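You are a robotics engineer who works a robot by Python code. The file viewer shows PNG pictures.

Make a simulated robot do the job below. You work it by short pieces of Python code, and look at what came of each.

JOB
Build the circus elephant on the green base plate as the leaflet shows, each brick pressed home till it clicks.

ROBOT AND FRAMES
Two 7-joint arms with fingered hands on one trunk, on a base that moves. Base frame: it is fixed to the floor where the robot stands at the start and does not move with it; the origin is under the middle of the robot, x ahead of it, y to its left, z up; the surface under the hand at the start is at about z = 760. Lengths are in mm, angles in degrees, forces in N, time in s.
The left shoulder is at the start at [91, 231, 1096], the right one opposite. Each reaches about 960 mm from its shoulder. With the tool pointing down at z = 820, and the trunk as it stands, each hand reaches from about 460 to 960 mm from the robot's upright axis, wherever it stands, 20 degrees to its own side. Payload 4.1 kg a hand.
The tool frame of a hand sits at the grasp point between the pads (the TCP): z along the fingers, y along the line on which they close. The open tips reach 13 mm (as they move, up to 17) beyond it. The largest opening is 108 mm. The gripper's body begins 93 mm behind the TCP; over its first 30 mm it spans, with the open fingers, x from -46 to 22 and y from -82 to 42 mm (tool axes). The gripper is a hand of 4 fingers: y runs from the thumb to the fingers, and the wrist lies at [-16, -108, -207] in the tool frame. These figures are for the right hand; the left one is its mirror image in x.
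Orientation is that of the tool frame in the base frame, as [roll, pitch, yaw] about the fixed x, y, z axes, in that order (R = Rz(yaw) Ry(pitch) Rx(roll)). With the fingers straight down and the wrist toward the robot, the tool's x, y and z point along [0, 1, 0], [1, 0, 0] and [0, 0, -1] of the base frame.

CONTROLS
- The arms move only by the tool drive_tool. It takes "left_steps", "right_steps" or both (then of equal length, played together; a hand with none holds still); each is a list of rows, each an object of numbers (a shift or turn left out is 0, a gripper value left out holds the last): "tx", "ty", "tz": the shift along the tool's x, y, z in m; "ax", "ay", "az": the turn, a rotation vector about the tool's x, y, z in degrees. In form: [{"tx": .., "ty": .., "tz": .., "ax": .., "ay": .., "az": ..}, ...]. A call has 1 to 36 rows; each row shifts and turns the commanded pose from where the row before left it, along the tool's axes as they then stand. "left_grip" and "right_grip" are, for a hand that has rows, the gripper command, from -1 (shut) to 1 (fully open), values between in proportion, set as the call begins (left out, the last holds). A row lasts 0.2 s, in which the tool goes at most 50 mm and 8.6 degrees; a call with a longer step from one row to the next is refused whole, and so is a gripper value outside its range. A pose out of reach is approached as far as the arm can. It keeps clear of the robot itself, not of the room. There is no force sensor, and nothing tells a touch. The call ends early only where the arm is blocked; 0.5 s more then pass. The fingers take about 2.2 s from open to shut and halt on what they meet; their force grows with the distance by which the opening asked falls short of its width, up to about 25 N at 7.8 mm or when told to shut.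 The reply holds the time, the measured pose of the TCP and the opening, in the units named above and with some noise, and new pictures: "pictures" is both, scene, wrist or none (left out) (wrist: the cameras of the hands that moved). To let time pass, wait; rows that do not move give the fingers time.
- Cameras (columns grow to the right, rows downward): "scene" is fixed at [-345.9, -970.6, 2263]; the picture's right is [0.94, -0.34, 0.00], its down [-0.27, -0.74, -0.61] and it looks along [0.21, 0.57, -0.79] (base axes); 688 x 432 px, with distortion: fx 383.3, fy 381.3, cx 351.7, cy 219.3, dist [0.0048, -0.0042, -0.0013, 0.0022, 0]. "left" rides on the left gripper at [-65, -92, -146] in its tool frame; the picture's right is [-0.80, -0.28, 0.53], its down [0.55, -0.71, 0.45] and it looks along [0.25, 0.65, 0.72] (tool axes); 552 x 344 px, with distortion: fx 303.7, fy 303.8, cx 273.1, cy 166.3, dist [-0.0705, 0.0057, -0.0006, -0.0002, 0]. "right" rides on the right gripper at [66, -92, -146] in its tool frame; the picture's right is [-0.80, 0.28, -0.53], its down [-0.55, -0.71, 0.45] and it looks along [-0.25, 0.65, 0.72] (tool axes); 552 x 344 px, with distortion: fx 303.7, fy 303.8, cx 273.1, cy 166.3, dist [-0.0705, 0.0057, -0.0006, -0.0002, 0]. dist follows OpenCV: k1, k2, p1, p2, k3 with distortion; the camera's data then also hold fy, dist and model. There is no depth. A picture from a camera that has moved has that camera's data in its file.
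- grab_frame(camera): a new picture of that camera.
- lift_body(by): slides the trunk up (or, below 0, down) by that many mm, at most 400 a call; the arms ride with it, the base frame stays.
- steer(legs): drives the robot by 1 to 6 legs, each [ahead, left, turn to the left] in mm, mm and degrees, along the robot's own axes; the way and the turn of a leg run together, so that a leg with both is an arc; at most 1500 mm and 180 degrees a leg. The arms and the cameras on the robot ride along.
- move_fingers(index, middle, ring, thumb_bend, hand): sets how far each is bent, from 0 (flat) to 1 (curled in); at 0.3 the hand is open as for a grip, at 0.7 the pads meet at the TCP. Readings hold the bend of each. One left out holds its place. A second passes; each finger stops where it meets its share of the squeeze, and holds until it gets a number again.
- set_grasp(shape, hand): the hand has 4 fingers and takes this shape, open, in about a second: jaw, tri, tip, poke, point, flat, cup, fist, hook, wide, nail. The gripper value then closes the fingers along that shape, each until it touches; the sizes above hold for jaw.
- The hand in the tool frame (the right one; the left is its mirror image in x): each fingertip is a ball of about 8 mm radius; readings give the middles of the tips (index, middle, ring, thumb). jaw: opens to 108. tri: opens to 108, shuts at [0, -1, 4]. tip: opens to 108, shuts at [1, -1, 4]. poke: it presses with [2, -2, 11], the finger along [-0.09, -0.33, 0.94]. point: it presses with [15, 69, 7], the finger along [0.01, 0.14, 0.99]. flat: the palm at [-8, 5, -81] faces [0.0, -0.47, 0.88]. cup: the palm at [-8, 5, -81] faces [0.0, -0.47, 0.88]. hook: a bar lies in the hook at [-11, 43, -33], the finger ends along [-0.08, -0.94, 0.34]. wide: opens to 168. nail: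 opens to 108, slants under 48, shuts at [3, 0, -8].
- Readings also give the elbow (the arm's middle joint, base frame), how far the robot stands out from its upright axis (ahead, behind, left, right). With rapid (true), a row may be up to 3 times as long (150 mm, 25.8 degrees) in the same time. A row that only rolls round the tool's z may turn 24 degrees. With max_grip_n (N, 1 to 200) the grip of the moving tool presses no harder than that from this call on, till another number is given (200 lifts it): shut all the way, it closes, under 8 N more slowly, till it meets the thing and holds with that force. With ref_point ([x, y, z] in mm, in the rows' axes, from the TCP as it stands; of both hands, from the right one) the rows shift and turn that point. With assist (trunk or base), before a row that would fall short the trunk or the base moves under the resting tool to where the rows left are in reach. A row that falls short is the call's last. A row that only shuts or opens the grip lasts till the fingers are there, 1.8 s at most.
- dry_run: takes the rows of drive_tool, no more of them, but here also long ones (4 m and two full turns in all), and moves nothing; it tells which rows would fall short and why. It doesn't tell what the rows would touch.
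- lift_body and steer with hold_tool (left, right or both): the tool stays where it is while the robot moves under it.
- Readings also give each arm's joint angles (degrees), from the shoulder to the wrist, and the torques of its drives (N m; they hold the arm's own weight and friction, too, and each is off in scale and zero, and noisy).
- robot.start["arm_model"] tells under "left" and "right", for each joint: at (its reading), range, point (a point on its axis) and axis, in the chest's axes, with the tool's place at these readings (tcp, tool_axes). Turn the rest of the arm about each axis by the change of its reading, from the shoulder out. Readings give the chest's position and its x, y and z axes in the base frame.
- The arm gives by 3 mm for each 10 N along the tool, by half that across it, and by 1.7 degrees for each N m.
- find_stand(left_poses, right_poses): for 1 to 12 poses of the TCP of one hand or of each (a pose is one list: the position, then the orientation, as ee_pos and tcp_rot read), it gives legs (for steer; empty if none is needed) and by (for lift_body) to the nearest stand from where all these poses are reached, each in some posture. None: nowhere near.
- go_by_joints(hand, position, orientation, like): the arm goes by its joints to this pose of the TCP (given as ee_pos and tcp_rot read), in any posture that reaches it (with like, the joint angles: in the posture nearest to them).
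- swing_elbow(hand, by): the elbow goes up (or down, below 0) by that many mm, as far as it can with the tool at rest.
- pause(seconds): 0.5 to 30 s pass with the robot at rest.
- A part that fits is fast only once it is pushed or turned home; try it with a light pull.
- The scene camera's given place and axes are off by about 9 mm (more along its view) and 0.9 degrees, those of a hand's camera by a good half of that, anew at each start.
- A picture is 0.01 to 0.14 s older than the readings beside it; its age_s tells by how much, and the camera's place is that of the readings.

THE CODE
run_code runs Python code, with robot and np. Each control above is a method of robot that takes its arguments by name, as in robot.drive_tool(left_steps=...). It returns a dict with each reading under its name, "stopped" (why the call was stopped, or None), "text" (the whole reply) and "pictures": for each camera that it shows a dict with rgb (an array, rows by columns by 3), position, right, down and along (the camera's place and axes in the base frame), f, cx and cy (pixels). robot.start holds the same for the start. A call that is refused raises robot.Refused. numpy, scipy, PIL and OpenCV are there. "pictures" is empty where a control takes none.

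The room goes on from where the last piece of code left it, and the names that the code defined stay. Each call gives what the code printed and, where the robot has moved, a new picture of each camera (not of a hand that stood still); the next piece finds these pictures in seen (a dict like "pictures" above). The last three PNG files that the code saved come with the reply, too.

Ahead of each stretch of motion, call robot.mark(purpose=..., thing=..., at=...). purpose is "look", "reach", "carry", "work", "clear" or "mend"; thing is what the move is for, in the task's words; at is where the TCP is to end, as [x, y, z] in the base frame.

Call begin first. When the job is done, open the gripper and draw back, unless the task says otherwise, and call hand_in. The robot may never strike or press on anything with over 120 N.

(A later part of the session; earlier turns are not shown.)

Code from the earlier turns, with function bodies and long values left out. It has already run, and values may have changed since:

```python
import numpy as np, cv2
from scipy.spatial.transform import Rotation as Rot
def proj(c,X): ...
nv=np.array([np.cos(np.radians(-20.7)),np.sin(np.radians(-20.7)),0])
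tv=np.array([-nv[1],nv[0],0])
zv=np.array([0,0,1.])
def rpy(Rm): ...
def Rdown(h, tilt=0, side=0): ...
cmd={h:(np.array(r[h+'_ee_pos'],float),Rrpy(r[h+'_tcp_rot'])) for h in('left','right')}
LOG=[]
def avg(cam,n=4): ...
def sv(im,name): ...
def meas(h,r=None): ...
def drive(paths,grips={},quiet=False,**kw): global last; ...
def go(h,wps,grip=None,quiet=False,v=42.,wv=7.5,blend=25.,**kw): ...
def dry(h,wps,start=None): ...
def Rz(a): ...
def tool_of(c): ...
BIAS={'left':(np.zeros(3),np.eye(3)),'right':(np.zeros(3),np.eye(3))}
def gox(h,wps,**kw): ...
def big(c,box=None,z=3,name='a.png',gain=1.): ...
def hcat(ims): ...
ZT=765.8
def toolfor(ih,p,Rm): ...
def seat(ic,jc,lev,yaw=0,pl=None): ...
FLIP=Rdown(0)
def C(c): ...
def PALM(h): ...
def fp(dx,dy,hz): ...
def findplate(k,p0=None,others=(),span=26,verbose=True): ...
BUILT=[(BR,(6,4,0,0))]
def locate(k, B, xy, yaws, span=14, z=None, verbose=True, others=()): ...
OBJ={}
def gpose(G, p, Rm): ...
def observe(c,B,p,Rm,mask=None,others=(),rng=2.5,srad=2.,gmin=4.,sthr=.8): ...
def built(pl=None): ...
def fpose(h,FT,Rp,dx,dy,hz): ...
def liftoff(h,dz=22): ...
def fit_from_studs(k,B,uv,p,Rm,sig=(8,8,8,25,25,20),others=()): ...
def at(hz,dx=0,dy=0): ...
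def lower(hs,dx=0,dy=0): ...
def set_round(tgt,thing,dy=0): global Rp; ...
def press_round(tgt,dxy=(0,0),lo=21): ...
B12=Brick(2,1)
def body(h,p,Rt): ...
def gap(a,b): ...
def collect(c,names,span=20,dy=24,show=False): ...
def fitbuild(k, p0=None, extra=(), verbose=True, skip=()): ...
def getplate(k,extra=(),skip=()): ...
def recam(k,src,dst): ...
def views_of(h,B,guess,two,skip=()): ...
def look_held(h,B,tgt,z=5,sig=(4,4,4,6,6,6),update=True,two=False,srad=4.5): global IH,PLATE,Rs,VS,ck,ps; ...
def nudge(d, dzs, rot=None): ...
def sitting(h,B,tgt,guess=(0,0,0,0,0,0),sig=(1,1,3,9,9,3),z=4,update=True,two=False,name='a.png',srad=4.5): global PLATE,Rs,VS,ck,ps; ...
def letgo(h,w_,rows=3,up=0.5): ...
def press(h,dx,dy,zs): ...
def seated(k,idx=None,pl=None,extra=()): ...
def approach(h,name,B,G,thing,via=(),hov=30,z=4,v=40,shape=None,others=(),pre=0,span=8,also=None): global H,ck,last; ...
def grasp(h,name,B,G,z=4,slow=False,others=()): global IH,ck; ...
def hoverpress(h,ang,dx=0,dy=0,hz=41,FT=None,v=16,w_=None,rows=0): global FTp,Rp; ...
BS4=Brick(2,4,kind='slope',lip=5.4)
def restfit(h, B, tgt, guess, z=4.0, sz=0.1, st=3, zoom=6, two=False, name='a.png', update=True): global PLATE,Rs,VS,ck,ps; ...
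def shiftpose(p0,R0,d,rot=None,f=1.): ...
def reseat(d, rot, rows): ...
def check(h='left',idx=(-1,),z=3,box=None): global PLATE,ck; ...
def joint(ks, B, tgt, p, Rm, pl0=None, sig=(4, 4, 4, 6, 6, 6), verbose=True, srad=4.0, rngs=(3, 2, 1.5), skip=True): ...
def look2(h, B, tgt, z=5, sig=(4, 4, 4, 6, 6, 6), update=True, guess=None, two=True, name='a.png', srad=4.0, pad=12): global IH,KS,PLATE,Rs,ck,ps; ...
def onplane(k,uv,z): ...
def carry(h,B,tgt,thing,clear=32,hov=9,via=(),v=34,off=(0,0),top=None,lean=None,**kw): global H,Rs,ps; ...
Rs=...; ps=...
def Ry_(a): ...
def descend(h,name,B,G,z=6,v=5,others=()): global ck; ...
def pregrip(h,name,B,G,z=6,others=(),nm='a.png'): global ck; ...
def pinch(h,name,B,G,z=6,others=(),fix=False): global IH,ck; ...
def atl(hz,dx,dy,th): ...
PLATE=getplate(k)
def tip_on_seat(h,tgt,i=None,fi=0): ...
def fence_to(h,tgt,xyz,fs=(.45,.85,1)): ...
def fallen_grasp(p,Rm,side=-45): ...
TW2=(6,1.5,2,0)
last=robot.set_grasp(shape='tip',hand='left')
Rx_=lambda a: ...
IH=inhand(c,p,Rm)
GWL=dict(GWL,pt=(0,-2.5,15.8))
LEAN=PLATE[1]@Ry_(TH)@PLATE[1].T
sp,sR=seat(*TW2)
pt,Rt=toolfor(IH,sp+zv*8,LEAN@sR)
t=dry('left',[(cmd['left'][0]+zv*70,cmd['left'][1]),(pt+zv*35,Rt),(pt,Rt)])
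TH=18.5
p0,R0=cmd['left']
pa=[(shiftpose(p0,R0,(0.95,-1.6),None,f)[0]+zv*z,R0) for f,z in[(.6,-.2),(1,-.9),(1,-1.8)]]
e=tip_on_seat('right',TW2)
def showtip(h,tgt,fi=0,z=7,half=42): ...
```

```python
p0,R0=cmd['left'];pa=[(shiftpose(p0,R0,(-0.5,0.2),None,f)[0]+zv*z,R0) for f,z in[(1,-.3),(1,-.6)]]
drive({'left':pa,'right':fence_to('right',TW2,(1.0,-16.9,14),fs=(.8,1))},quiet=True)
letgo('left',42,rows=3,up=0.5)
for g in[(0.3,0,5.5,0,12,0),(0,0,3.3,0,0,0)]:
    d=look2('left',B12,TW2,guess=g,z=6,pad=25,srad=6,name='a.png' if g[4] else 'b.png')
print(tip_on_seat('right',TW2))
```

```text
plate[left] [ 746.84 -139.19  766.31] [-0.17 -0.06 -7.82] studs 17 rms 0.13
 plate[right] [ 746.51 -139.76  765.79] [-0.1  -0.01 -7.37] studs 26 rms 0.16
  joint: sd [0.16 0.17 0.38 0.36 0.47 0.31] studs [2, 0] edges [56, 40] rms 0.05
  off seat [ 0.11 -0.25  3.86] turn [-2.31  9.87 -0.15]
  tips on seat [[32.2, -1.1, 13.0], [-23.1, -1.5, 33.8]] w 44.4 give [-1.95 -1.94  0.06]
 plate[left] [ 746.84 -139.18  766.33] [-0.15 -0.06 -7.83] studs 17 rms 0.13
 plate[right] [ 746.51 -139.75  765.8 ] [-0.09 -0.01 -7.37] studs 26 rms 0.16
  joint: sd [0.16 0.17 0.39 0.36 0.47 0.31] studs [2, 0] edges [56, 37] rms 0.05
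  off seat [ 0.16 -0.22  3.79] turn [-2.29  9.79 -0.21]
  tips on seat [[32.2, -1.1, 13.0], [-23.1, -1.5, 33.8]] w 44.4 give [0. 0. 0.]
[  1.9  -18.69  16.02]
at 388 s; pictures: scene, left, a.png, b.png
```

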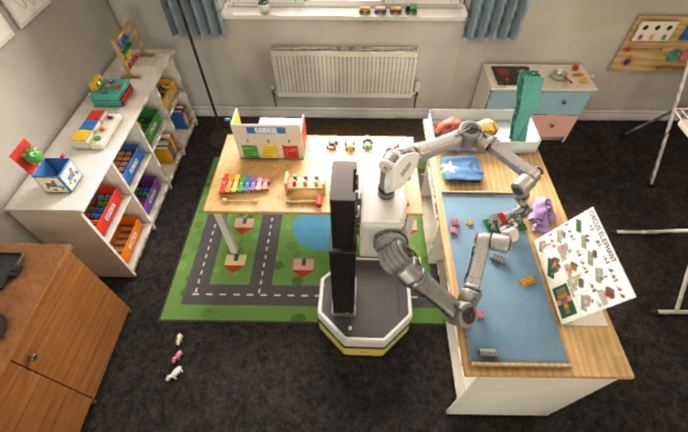

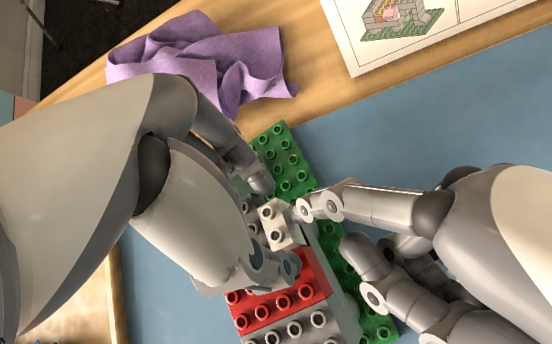

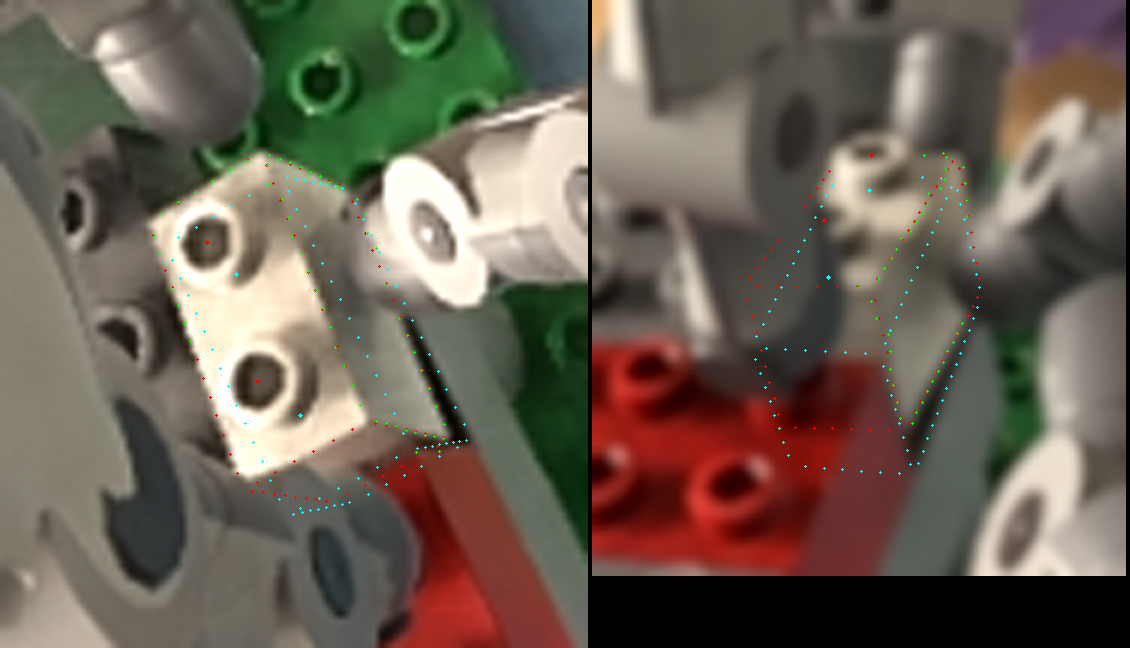

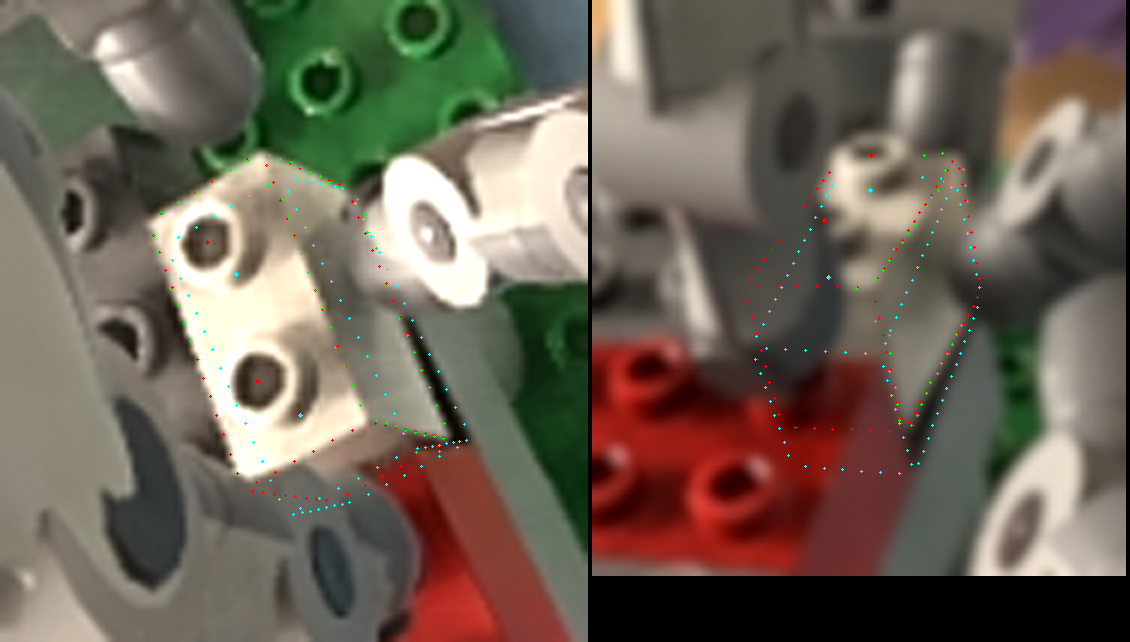

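```python
robot.mark(purpose='work',thing='white 1x2 brick (right): press home',at=(ps+zv*30).tolist())
FTp=np.array(last['left_fingertips'][0]);print(FTp)
Rp=Rs@FLIP@Rot.from_euler('x',10,degrees=True).as_matrix()
p0,R0=cmd['left'];hv=fpose('left',FTp,Rp,0.5,0,41)
go('left',[(p0+zv*24,R0),hv],v=11,wv=4,blend=5)
d=look2('left',B12,TW2,guess=(0.1,-.2,3.8,-2,10,0),z=6,pad=25,srad=5,name='b.png')
if np.abs(d[0][:2]).max()<1.2:
    drive({'left':[fpose('left',FTp,Rp,x,0,z) for x,z in[(0.5,37.5),(0.3,35),(0,32.5),(-.3,30),(-.3,28),(-.3,28)]]})
    d=look2('left',B12,TW2,guess=(0,0,2,0,2,0),z=6,pad=25,srad=5,update=False)
```

```text
[-0.2 29.1  4.2]
STOPPED t: 390.5
left_ee_pos: [739.2, -163.7, 862.5]
left_tcp_rot: [-163.7, -0.8, 83.3]
left_width: 44.1
left_shape: tip
left_bend: [0.54, 0.93, 0.95, 0.54]
left_fingertips: [[-0.2, 29.1, 4.2], [9.3, -3.9, -51.1], [26.8, -7.1, -60.5], [1.4, -28.5, 3.4]]
left_joint angles: [88.7, 50.3, -81.5, 82.6, -100.1, 75.7, -113.2]
left_joint torques: [16.26, 3.03, 9.87, -1.69, 0.51, -0.75, -0.37]
left_elbow: [611.4, 184.0, 1140.1]
right_ee_pos: [674.7, -181.5, 819.7]
right_tcp_rot: [-180.0, -44.9, 81.9]
right_width: 103.6
right_shape: point
right_bend: [0.28, 0.99, 1.0, 1.0]
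right_fingertips: [[14.7, 67.9, -0.6], [-10.0, -8.1, -61.3], [-26.5, -9.7, -67.7], [10.6, 35.2, -29.1]]
right_joint angles: [45.5, 27.6, -50.4, 111.0, 38.0, -56.7, 79.5]
right_joint torques: [20.91, 3.82, 8.72, 4.99, -1.14, 1.05, -0.08]
right_elbow: [289.4, -512.6, 844.9]
left joints allow a turn about the tool's z of: [40.0, -100.0]
trunk travel left (down, up): [-574.0, 366.0]
robot x, y, heading: [68.5, -48.4, -20.7]
stands out: [740.0, 289.0, 476.0, 437.0]
chest position: [67.4, -58.6, 1068.6]
chest axes: [[0.9358, -0.3524, -0.0043], [0.3524, 0.9358, 0.0097], [0.0006, -0.0106, 0.9999]]
stopped in row 6 (right hand): the arm was blocked; the commanded pose is now the measured one
left t=390.5 pos [ 739.2 -163.7  862.5] rot [-163.7, -0.8, 83.3] err [20.9  -4.18  2.22] aerr [1.89, 5.91, 1.32] w 44.1 q [88.7, 50.3, -81.5, 82.6, -100.1, 75.7, -113.2] stopped stopped in row 6 (right hand): the arm was blocked; the commanded pose is now the measured one
 plate[left] [ 746.43 -138.36  766.97] [-0.2   0.   -7.88] studs 24 rms 0.13
 plate[right] [ 746.03 -139.67  767.24] [-0.04  0.04 -7.26] studs 29 rms 0.19
  joint: sd [0.15 0.11 0.23 0.35 0.48 0.3 ] studs [2, 1] edges [67, 55] rms 0.13
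  off seat [-0.15 -0.38  4.31] turn [-1.99 10.46  0.11]
  tips on seat [[24.1, -1.3, 39.3], [-31.0, -1.2, 56.1]] w 44.1 give [23.91 -4.56  1.92]
left t=392.2 pos [ 714.8 -158.6  852.2] rot [-170.3, 0.5, 81.9] err [21.54 -4.59  6.18] aerr [1.49, 5.56, 1.14] w 41.1 q [88.7, 53.2, -82.7, 94.4, -108.0, 73.1, -103.1] stopped None
 plate[left] [ 746.51 -139.24  766.14] [-0.22 -0.08 -7.9 ] studs 26 rms 0.13
 plate[right] [ 745.89 -137.6   765.69] [-0.02 -0.03 -7.38] studs 23 rms 0.22
  joint: sd [0.37 0.19 0.49 0.49 0.78 0.38] studs [0, 0] edges [58, 48] rms 0.00
  off seat [ 0.35 -0.04  1.63] turn [-1.12 -2.33 -0.25]
  tips on seat [[-2.8, -1.0, 32.2], [-57.7, 0.7, 41.9]] w 41.1 give [-0.97 -1.59  2.44]
at 392 s; pictures: scene, left, b.png, a.png
```

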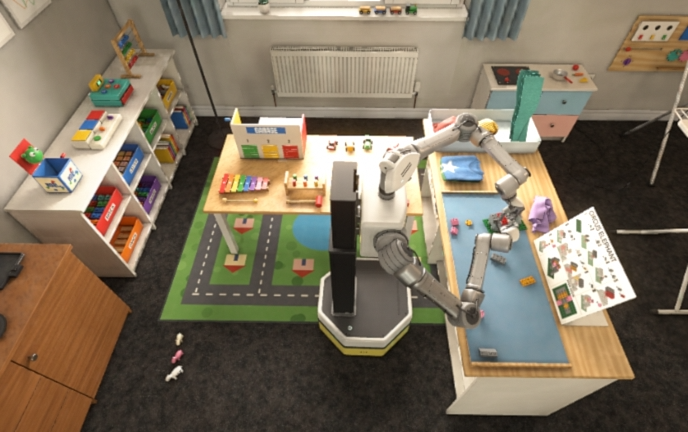

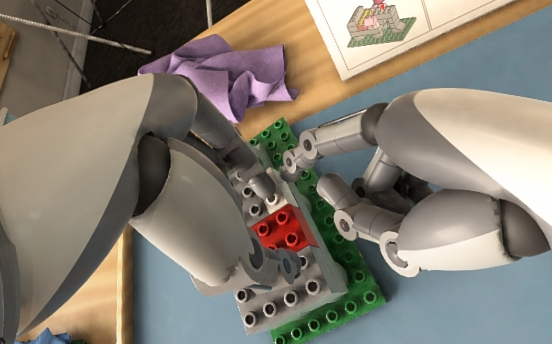

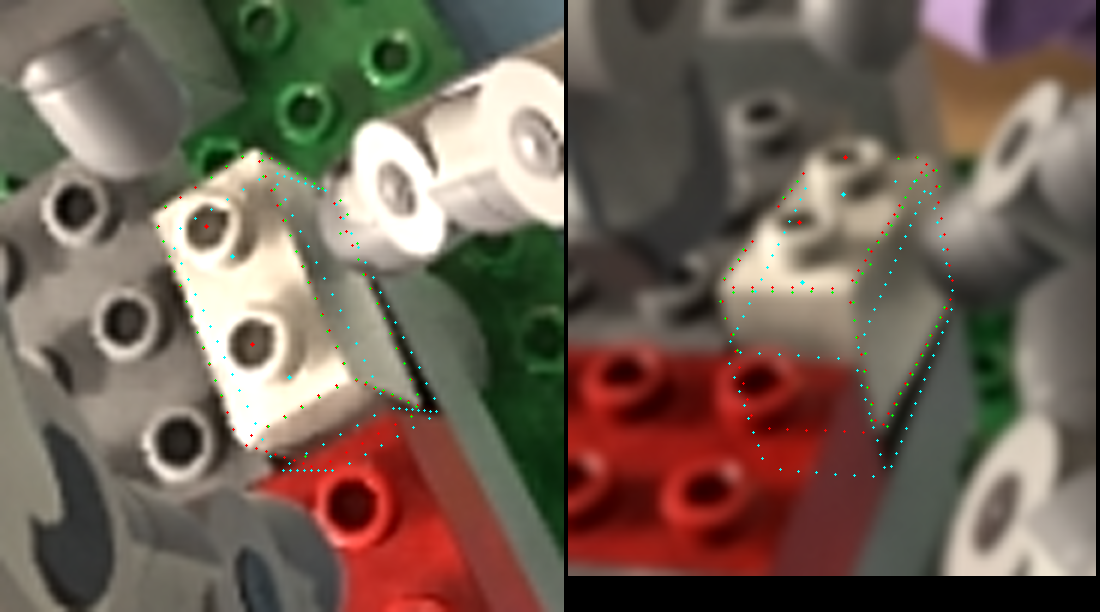

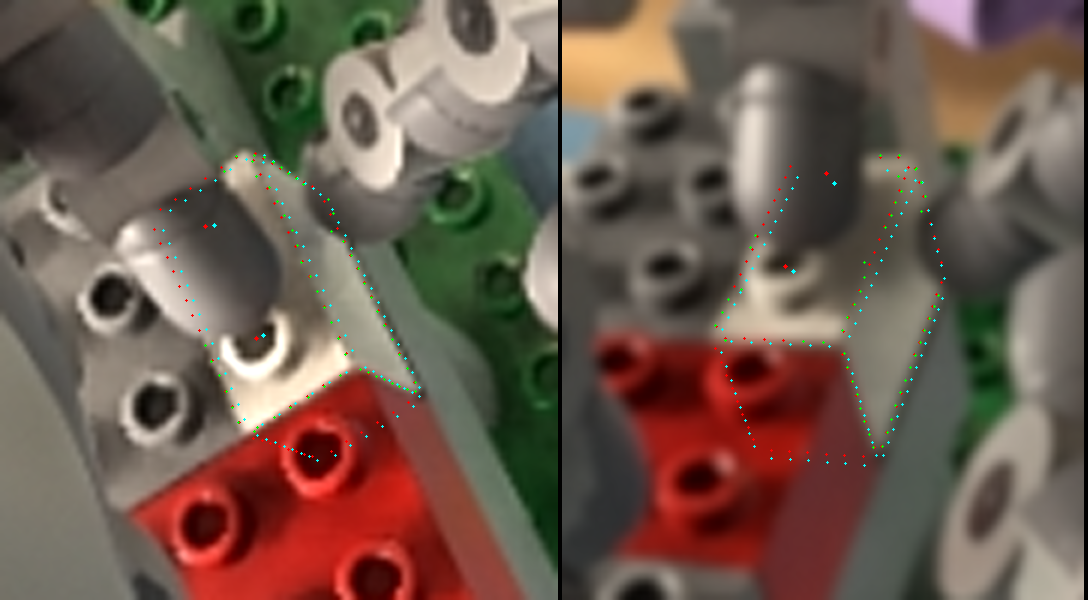

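```python
for c_ in LOG[-22::2]: r=c_['rd'];print(r['t'],c_['tag'],r['right_elbow'],r['chest position'],r['right_ee_pos'],r['right_joint torques'])
r=last;print(r['t'],r['right_elbow'],r['chest position'],r['right_ee_pos'],r['right_joint torques'],r['right_joint angles'])
e=np.array(r['right_elbow']);print(e@nv,e@tv)
cs_=avg('scene',6);sv(big(cs_,[380,190,580,390],8,None,1.2),'a.png')
```

```text
356.4 chk [434.2, -411.2, 1031.5] [67.0, -57.3, 1070.8] [708.0, -154.1, 904.6] [25.84, 5.4, 9.65, 1.44, -1.39, 0.25, 0.0]
365.7 fallen [273.7, -509.4, 832.2] [64.7, -56.1, 1068.2] [664.7, -197.1, 811.9] [17.62, -1.57, 8.11, 5.99, -1.18, 1.02, -0.04]
371.7 upright [271.3, -508.3, 831.0] [66.3, -56.4, 1069.6] [665.3, -196.8, 812.1] [15.23, -0.31, 7.76, 5.82, -1.17, 1.01, -0.04]
377.0 at w1 [272.5, -510.1, 831.2] [66.5, -56.2, 1069.6] [665.3, -196.8, 812.1] [15.63, 0.63, 7.83, 5.59, -1.22, 1.02, -0.04]
382.3 v [273.4, -510.6, 830.8] [66.5, -56.4, 1069.8] [664.5, -195.6, 811.9] [14.85, -0.2, 7.88, 5.58, -1.15, 1.0, -0.04]
384.4 v [284.4, -499.5, 834.2] [68.6, -58.5, 1068.7] [674.3, -185.3, 816.5] [20.52, 3.82, 8.19, 5.49, -1.18, 1.03, -0.04]
385.5 v [284.4, -499.2, 833.6] [66.7, -57.9, 1068.2] [673.3, -183.3, 815.5] [11.68, -6.78, 7.77, 5.6, -1.11, 1.06, -0.05]
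388.2 v [284.4, -499.2, 833.6] [64.9, -56.8, 1069.7] [673.1, -181.2, 816.3] [2.01, -17.04, 7.12, 6.12, -1.17, 0.96, -0.03]
388.2 v [284.4, -499.2, 833.6] [64.9, -56.8, 1069.7] [673.1, -181.2, 816.3] [2.01, -17.04, 7.12, 6.12, -1.17, 0.96, -0.03]
390.5 v [289.4, -512.6, 844.9] [67.4, -58.6, 1068.6] [674.7, -181.5, 819.7] [20.91, 3.82, 8.72, 4.99, -1.14, 1.05, -0.08]
392.2 v [289.4, -512.6, 844.9] [66.9, -58.8, 1068.7] [675.3, -182.3, 819.1] [21.41, 3.47, 8.59, 5.25, -1.24, 0.95, -0.01]
392.2 [289.4, -512.6, 844.9] [66.9, -58.8, 1068.7] [675.3, -182.3, 819.1] [21.41, 3.47, 8.59, 5.25, -1.24, 0.95, -0.01] [45.5, 27.6, -50.3, 110.9, 38.1, -56.8, 79.5]
451.90870744341083 -377.212990413673
at 392 s; pictures: a.png
```

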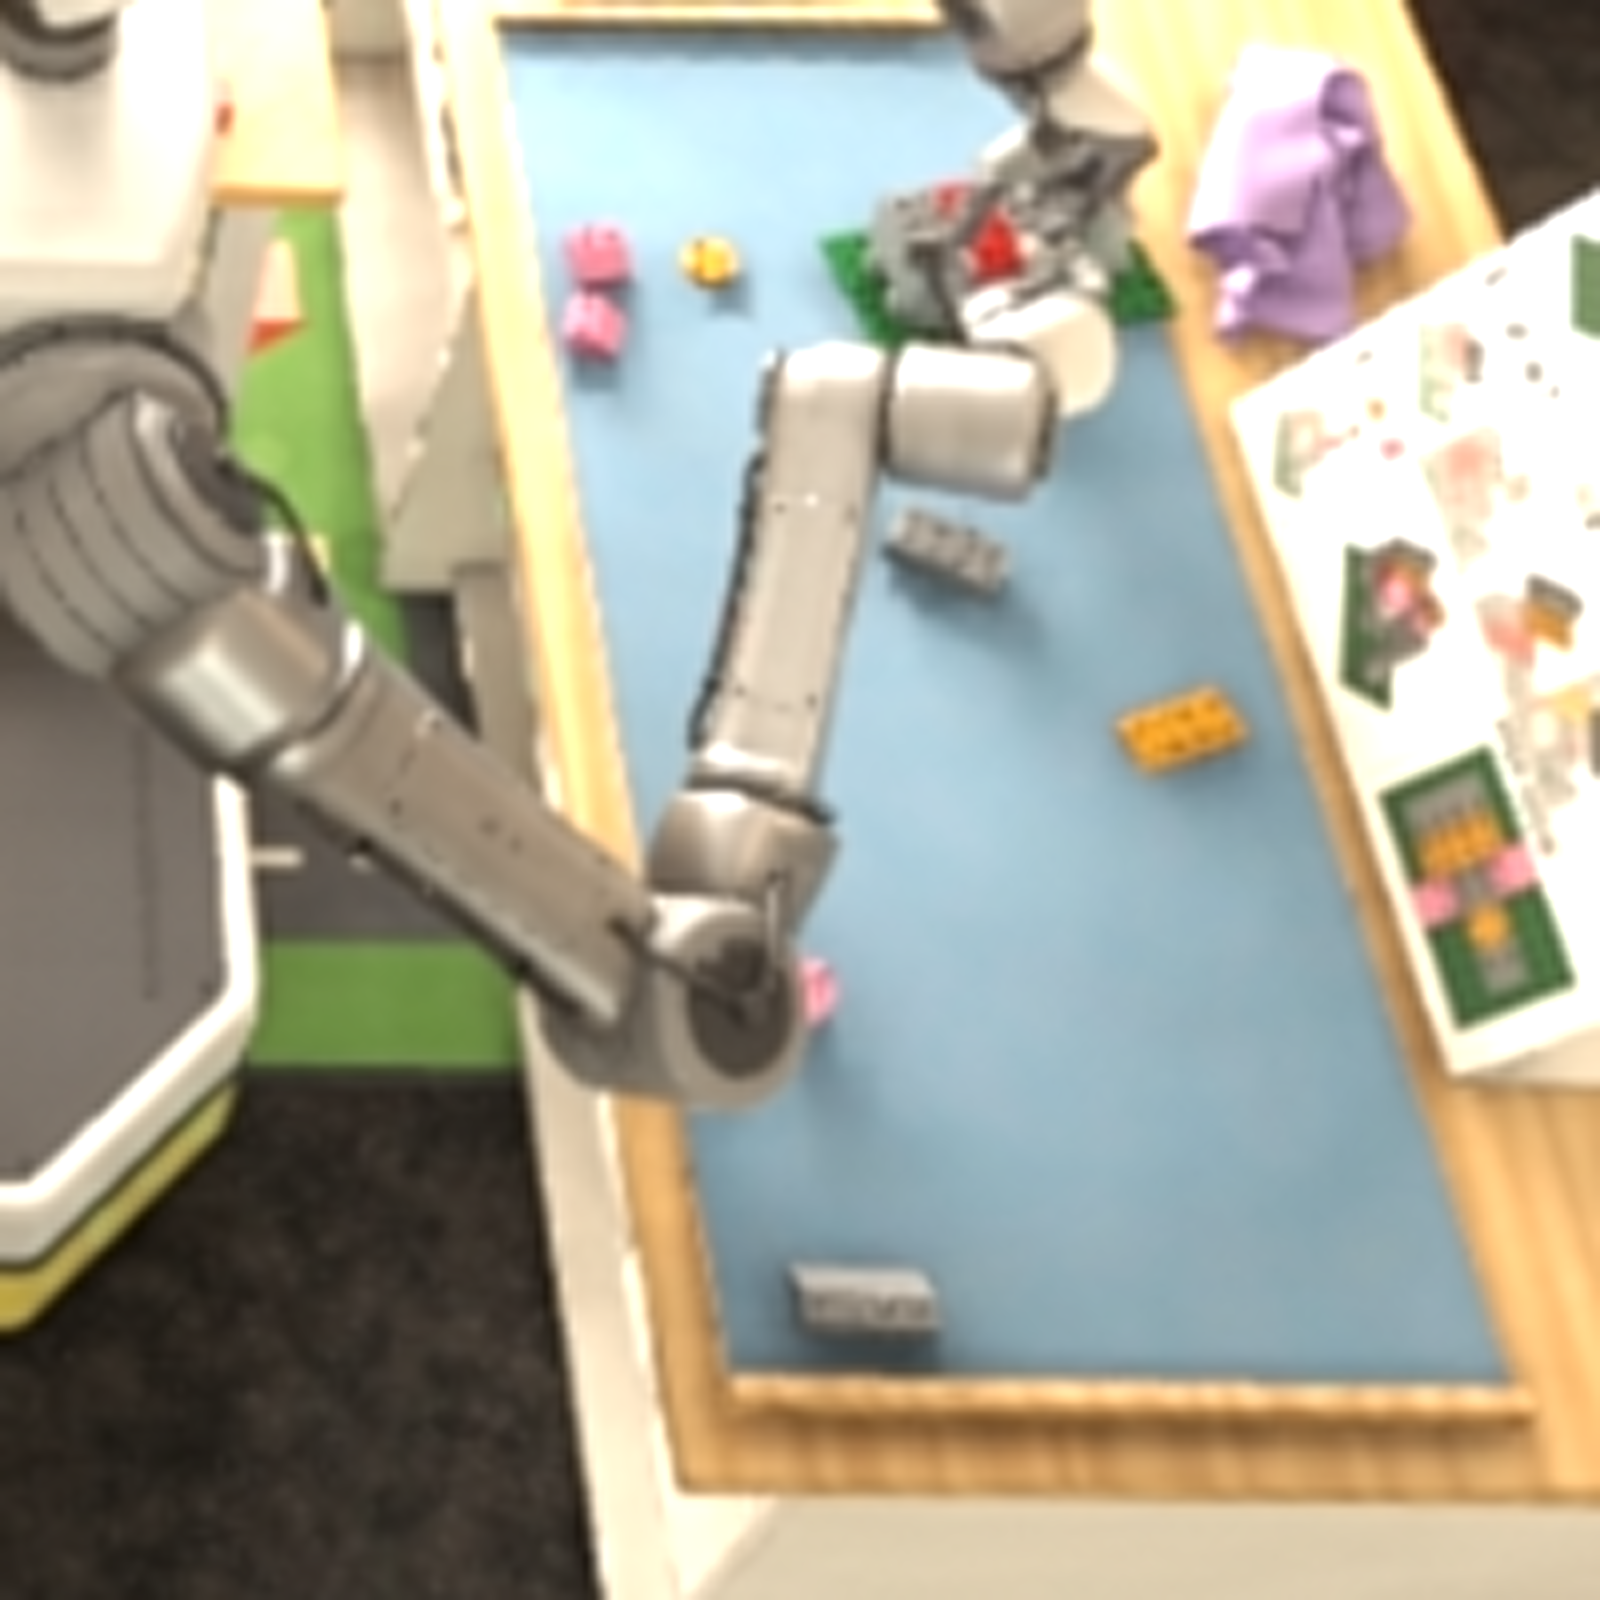

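```python
c0=[c_ for c_ in LOG if c_['name']=='left' and abs(c_['rd']['t']-390.5)<0.06][0]
pm,Rm=meas('left',c0['rd']);pc,Rc=c0['cmd']['left'];Bx=Rm@Rc.T
pn,Rn=cmd['left'];cmd['left']=(pm+Bx@(pn-pc),Bx@Rn)
pt0,Rt0=tool_of(c0);BIAS['left']=(np.array([-1.3,0.3,0.4]),np.eye(3))
print(cmd['left'][0],rpy(cmd['left'][1]),last['left_ee_pos'],last['left_tcp_rot'])
cmd['right']=meas('right',c0['rd']);BIAS['right']=(np.array([-1.,0.5,-0.5]),np.eye(3))
_drive0=drive
def drive(paths,grips={},quiet=False,**kw):
    r=_drive0(paths,grips,quiet,**kw)
    if r['stopped']:
        for h in('left','right'): cmd[h]=meas(h,r)
        raise RuntimeError('stopped')
    for h in('left','right'):
        if r[h+'_elbow'][2]<880: print('LOW ELBOW',h,r[h+'_elbow'])
    return r
robot.mark(purpose='clear',thing='white 1x2 brick (right): fence finger',at=(cmd['right'][0]+np.array([0,-45,75])).tolist())
p0,R0=cmd['right']
go('right',[(p0+np.array([0,-14,28]),Rdown(-8,0,37)),(p0+np.array([0,-60,75]),Rdown(-8,0,15))],v=22)
print(last['right_elbow'],last['right_joint torques'])
d=look2('left',B12,TW2,guess=(0,0,1.6,0,-2,0),z=6,pad=25,srad=4,update=False)
```

```text
[ 712.7  -158.36  851.07] [-169.9     0.14   82.08] [714.8, -158.6, 852.2] [-170.3, 0.5, 81.9]
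right t=393.8 pos [ 675.7 -242.9  893.6] rot [-179.9, -15.2, 82.0] err [ 1.  -1.4 -1.1] aerr [0.21, 0.07, 0.03] w 103.6 q [65.4, 33.0, -54.7, 113.4, 45.9, -82.8, 76.1] stopped None
[354.2, -530.4, 969.7] [24.27, 6.4, 10.07, 2.1, -1.39, 0.62, -0.03]
 plate[left] [ 747.53 -138.86  766.8 ] [-0.16  0.03 -7.85] studs 29 rms 0.10
 plate[right] [ 746.23 -136.85  766.42] [ 0.15  0.1  -7.15] studs 27 rms 0.21
  joint: sd [0.65 0.32 1.09 0.44 0.81 0.37] studs [0, 0] edges [59, 47] rms 0.00
  off seat [ 0.17 -0.34  1.55] turn [-1.84 -2.12 -0.52]
  tips on seat [[-2.5, -0.8, 31.2], [-58.8, 0.5, 41.8]] w 42.4 give [ 2.96 -1.16  0.6 ]
at 394 s; pictures: scene, right, a.png
```

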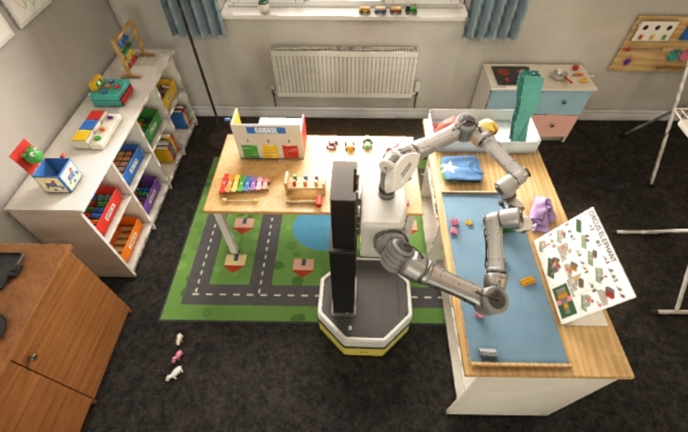

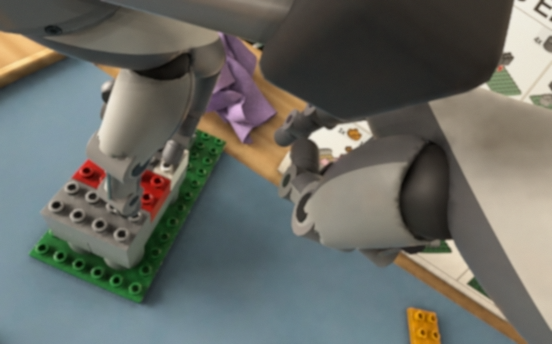

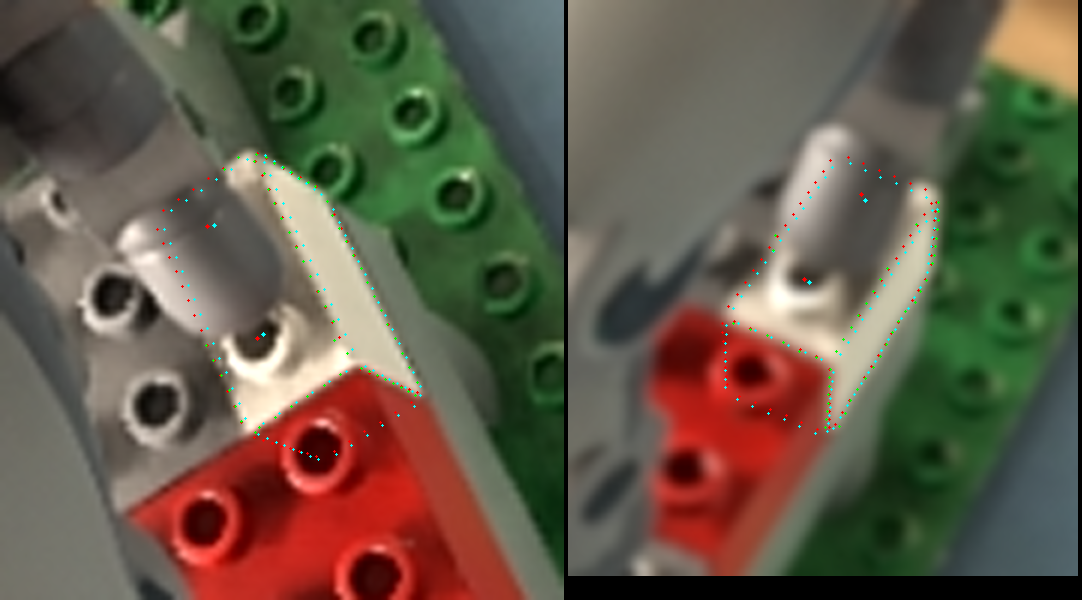

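```python
robot.mark(purpose='work',thing='white 1x2 brick (right): press home',at=(cmd['left'][0]-zv*2).tolist())
p1,R1=cmd['left']
drive({'left':[(p1+Rs@np.array([x,0.3,-z]),R1) for x,z in[(1.5,2),(2.8,4.5),(3.5,7),(3.8,9),(3.8,9)]]})
d=look2('left',B12,TW2,guess=(0,0,0.2,0,0,0),z=6,pad=25,srad=3,update=False)
```

```text
left t=395.3 pos [ 717.2 -160.5  847. ] rot [-170.7, 0.7, 82.0] err [ 0.7  -1.88  4.93] aerr [-0.66, -0.72, -0.07] w 40.8 q [88.3, 52.9, -82.8, 93.9, -108.8, 72.5, -102.9] stopped None
 plate[left] [ 745.8  -139.32  766.8 ] [-0.19  0.02 -7.88] studs 29 rms 0.12
 plate[right] [ 746.55 -137.44  767.  ] [ 0.2   0.04 -7.2 ] studs 28 rms 0.22
  joint: sd [0.65 0.33 1.1  0.43 0.81 0.36] studs [0, 0] edges [58, 45] rms 0.00
  off seat [ 0.28 -0.31 -0.42] turn [-0.37 -0.51 -0.91]
  tips on seat [[-2.2, -0.9, 28.9], [-54.8, 0.1, 38.0]] w 40.8 give [ 1.29 -2.24  6.07]
at 395 s; pictures: scene, left, a.png
```

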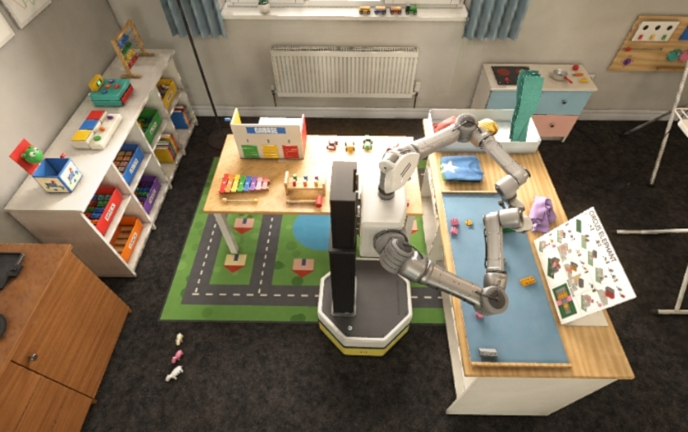

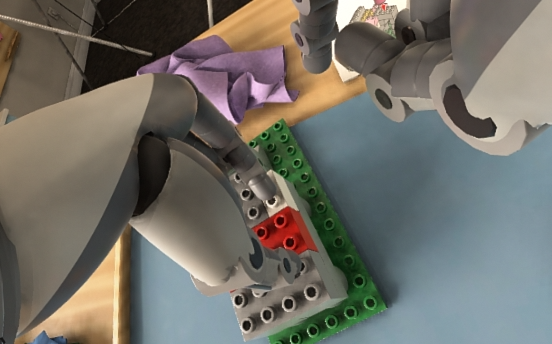

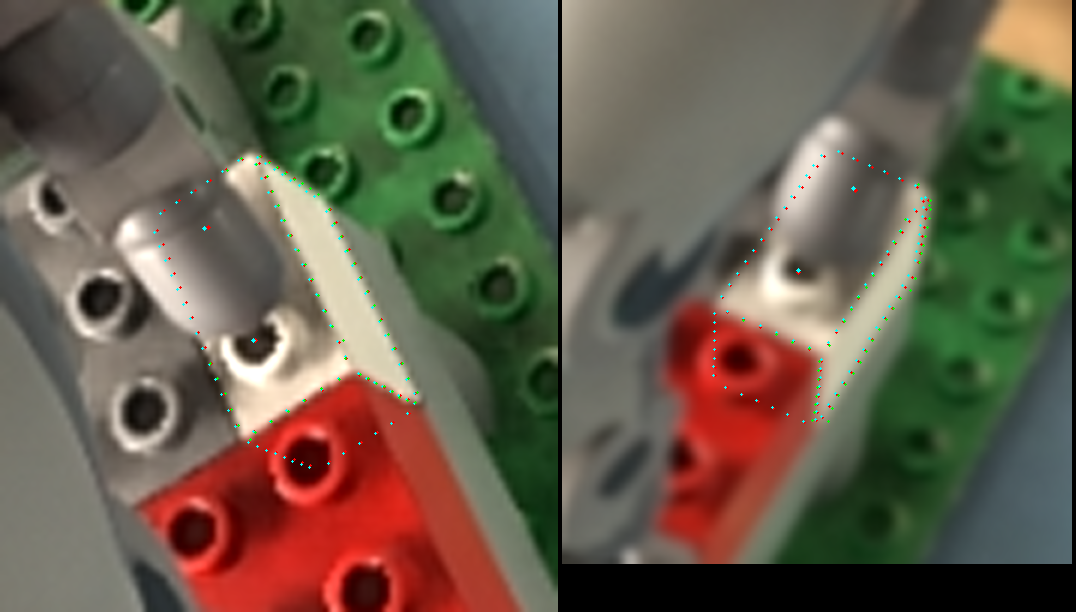

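```python
BUILT.append((B12,TW2))
p1,R1=cmd['left'];robot.mark(purpose='clear',thing='white 1x2 brick (right)',at=[742,22,880])
drive({'left':[(p1+Rs@np.array([x,0,z]),R1) for x,z in[(0.3,-2),(-1,2),(-3,5),(-5,8),(-6.5,11),(-7,20)]]},quiet=True)
OBSL=(np.array([742,22,884.]),Rdown(-45));p0,R0=cmd['left']
gox('left',[(p0+np.array([0,14,20]),R0),OBSL],v=36)
check('left',idx=(-1,-2))
GS4=dict(ang=-90,pt=(-3,0,11.5),at=(-1.2,0.8,3.6),open=78,close=50,force=8)
OBJ['gs4']=(np.r_[OBJ['gs4'][0][:2],ZT+1],Rz(rpy(OBJ['gs4'][1])[2]))
pg,Rg=gpose(GS4,*OBJ['gs4']);print(pg,rpy(Rg))
t=dry('right',[(pg+zv*80,Rg),(pg,Rg)]);print(t[:300])
```

```text
left t=399.1 pos [744.1  20.8 880.9] rot [179.5, 0.2, 45.2] err [ 0.8 -0.9 -2.7] aerr [-0.49, -0.21, 0.2] w 43.8 q [74.1, 85.3, -77.2, 102.7, -88.8, 42.6, -167.8] stopped None
 plate[left] [ 748.1  -139.65  765.87] [-0.36 -0.14 -7.64] studs 48 rms 0.12
   brick (6, 4.5, 2, 0) dz -0.09 +- 0.13 tilt [-0.09  0.04] studs 2 edges 61
   brick (6, 1.5, 2, 0) dz -0.03 +- 0.16 tilt [-0.81 -0.12] studs 2 edges 23
  plate from start [ 21.9  -10.45   0.07] 24.3
[ 328.82 -665.14  781.9 ] [180.     0.    67.88]
7 every row is in reach
every row is in reach
right fingertips at the last pose, as now bent (base frame): [[398.0, -677.0, 782.0], [318.0, -673.0, 843.0], [310.0, -687.0, 850.0], [366.0, -668.0, 811.0]]
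at 399 s; pictures: scene, left, a.png
```

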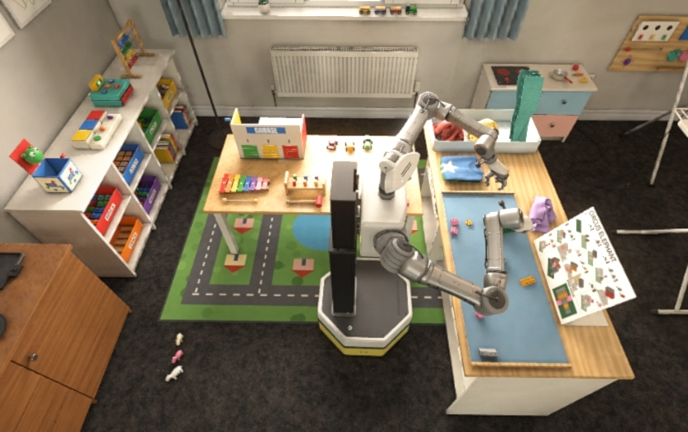

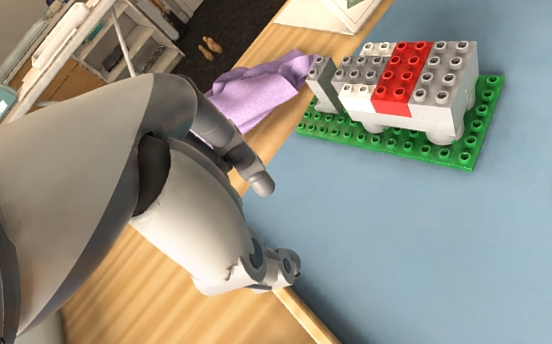

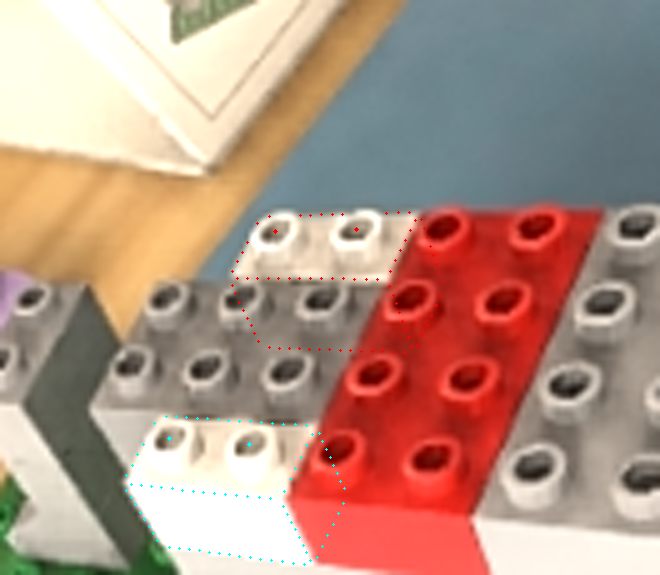

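```python
for h in('left','right'):
    z=sorted([(c_['rd'][h+'_elbow'][2],c_['rd']['t']) for c_ in LOG if h+'_elbow' in c_['rd'] and not 358<c_['rd']['t']<393]);print(h,z[:4])
e=approach('right','gs4',BS4,GS4,'grey 2x4 slope',via=[(pg+zv*85+np.array([25,35,0]),Rdown(-20))],hov=42,span=8,shape='tip',z=4)
print(last['right_elbow'])
```

```text
left [(1080.5, 181.3), (1080.5, 182.6), (1084.2, 353.3), (1084.2, 353.3)]
right [(922.3, 136.9), (922.3, 136.9), (925.8, 135.6), (925.8, 135.6)]
right t=403.2 pos [ 328.4 -666.8  824. ] rot [180.0, 0.3, 68.0] err [-1.42 -1.16 -0.4 ] aerr [-0.28, 0.11, 0.12] w 103.6 q [9.5, 117.7, -46.2, 134.1, 30.3, -25.4, 83.8] stopped None
 coarse 0.59 330.23815834809346 -665.7769932574906 67.88056150547702
 fit p [ 330.02 -665.19  766.94] rpy [-0.18 -0.07 68.2 ] sd [0.11 0.18 0.33 0.17 0.18 0.14] edges 141 med 0.13 studs 4 rms 0.06
  moved from guess [-0.22 -1.41  0.14] 0.3
[-60.6, -629.0, 1228.2]
at 404 s; pictures: scene, right, a.png
```

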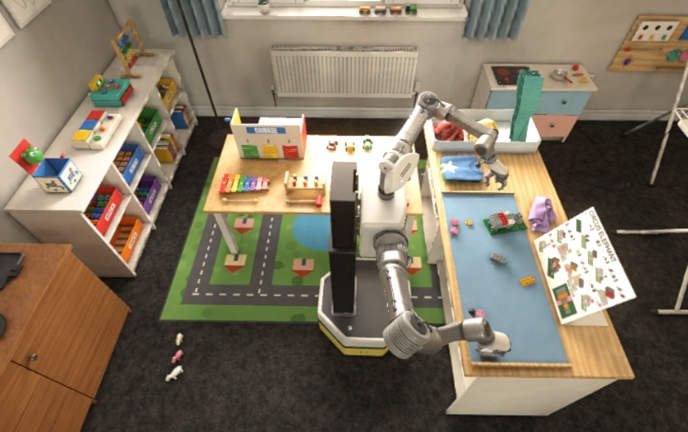

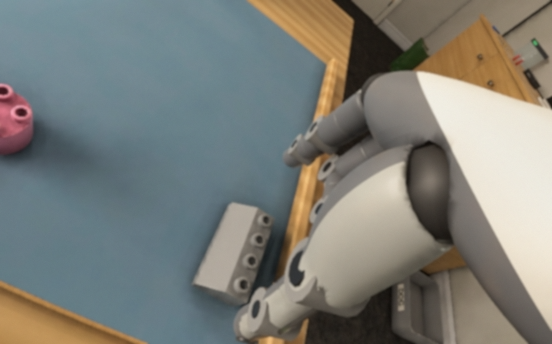

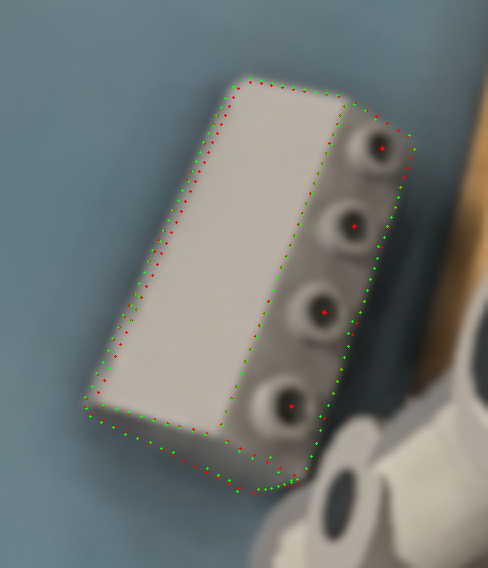

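```python
GS4=dict(GS4,ang=-93,at=(-1.5,0.5,3.6))
e=descend('right','gs4',BS4,GS4,z=4,v=7)
pinch('right','gs4',BS4,GS4,z=4,fix=np.abs(e).max()>1.5)
TS4=(2,3,3,180);sp,sR=seat(*TS4);pt,Rt=toolfor(IH,sp,sR);print(pt,rpy(Rt))
t=dry('right',[(cmd['right'][0]+zv*80,cmd['right'][1]),(pt+zv*35,Rt),(pt,Rt)]);print(t[:400])
```

```text
right t=406.2 pos [ 333.  -667.1  781.4] rot [-179.9, -0.1, 65.4] err [ 2.25 -0.76 -0.2 ] aerr [-0.09, 0.08, 0.39] w 79.8 q [8.5, 109.7, -47.0, 132.2, 25.7, -31.4, 85.4] stopped None
 fit p [ 330.52 -664.51  767.08] rpy [-0.46 -0.13 68.4 ] sd [0.12 0.19 0.28 0.21 0.21 0.15] edges 129 med 0.24 studs 4 rms 0.28
  tips on brick [[-2.5, -48.7, 11.2], [-2.0, 45.2, 13.0]]
  tool off [ 1.42 -2.    0.5 ] [ 0.41 -0.08 -0.02]
 grip right 408.0 w 61.7 [[0.9, 37.1, 3.8], [-10.1, -4.1, -56.5], [-26.5, -7.2, -65.8], [-3.8, -38.0, 3.0]] None
 fit p [ 332.44 -666.61  764.68] rpy [-1.64 -0.63 68.95] sd [0.2  0.26 0.38 0.38 0.41 0.21] edges 117 med 0.22 studs 4 rms 0.19
  in hand [ 1.82  1.92 15.2 ] [178.87   0.6   -4.  ] brick moved [ 1.92 -2.1  -2.4 ] [ 0.04 -1.28  0.55]
  tips on brick [[-3.3, -35.2, 10.7], [-2.7, 40.0, 13.0]]
[ 685.83 -132.55  844.98] [-178.56    0.84  168.38]
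9 every row is in reach
every row is in reach
right fingertips at the last pose, as now bent (base frame): [[693.0, -97.0, 839.0], [695.0, -137.0, 902.0], [711.0, -143.0, 911.0], [682.0, -171.0, 843.0]]
at 408 s; pictures: scene, right, a.png, b.png
```

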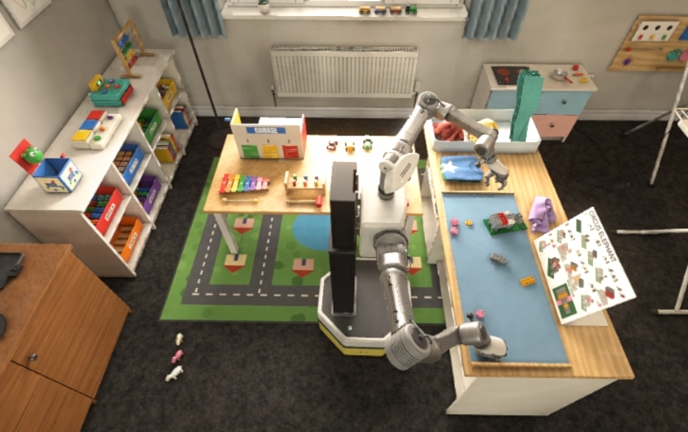

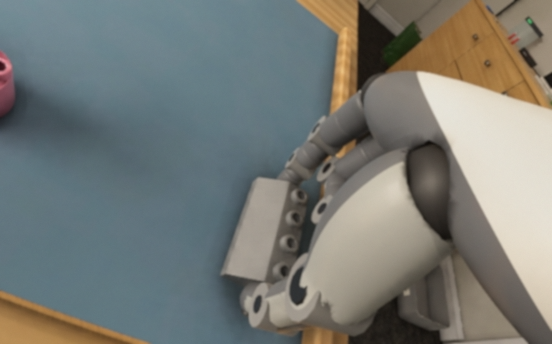

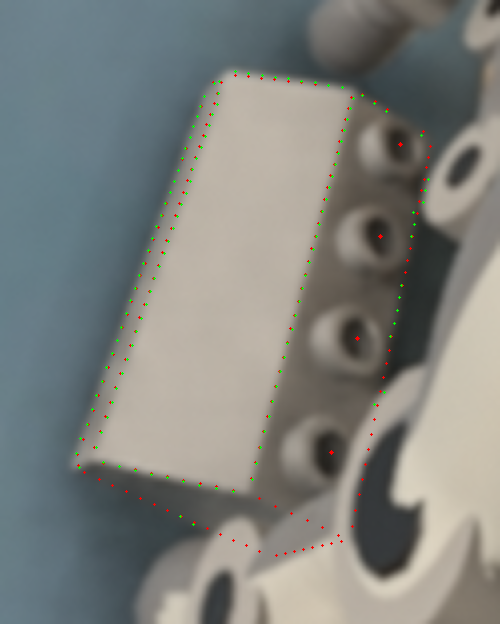

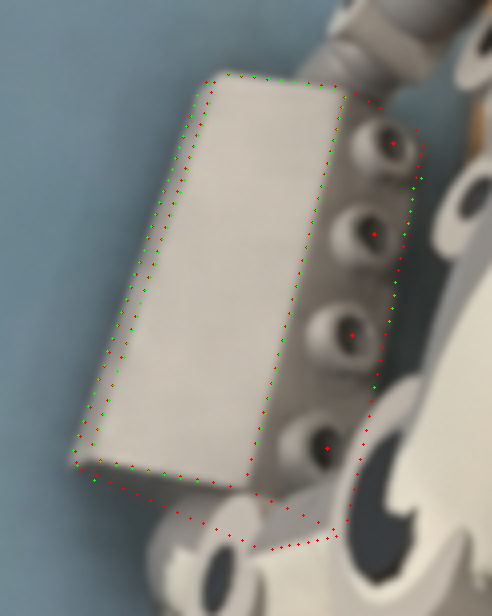

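```python
d=carry('right',BS4,TS4,'grey 2x4 slope',clear=60,hov=12,top=20,z=4);print(last['right_elbow'])
```

```text
right t=414.3 pos [ 684.5 -132.9  857. ] rot [-178.9, 1.0, 168.7] err [ 0.1  -0.83 -1.21] aerr [0.03, -0.28, 0.28] w 61.7 q [75.6, 19.6, -55.8, 87.0, 88.4, -71.7, -23.4] stopped None
 plate[right] [ 747.94 -136.35  766.45] [-0.25 -0.14 -7.15] studs 12 rms 0.25
 plate[left] [ 748.31 -139.03  765.52] [-0.23 -0.2  -7.63] studs 35 rms 0.10
  joint: sd [0.09 0.14 0.15 0.23 0.27 0.13] studs [4, 2] edges [122, 108] rms 0.14
  off seat [-0.23  1.63 12.95] turn [ 1.42  0.33 -1.05]
  in hand [ 1.86  0.77 14.13] [-179.44    0.82   -3.14]
  tips on seat [[-3.6, -34.7, 22.8], [-2.8, 40.5, 24.7]] w 61.7 give [0.2  2.1  0.71]
[412.8, -442.4, 1004.5]
at 414 s; pictures: scene, right, a.png
```

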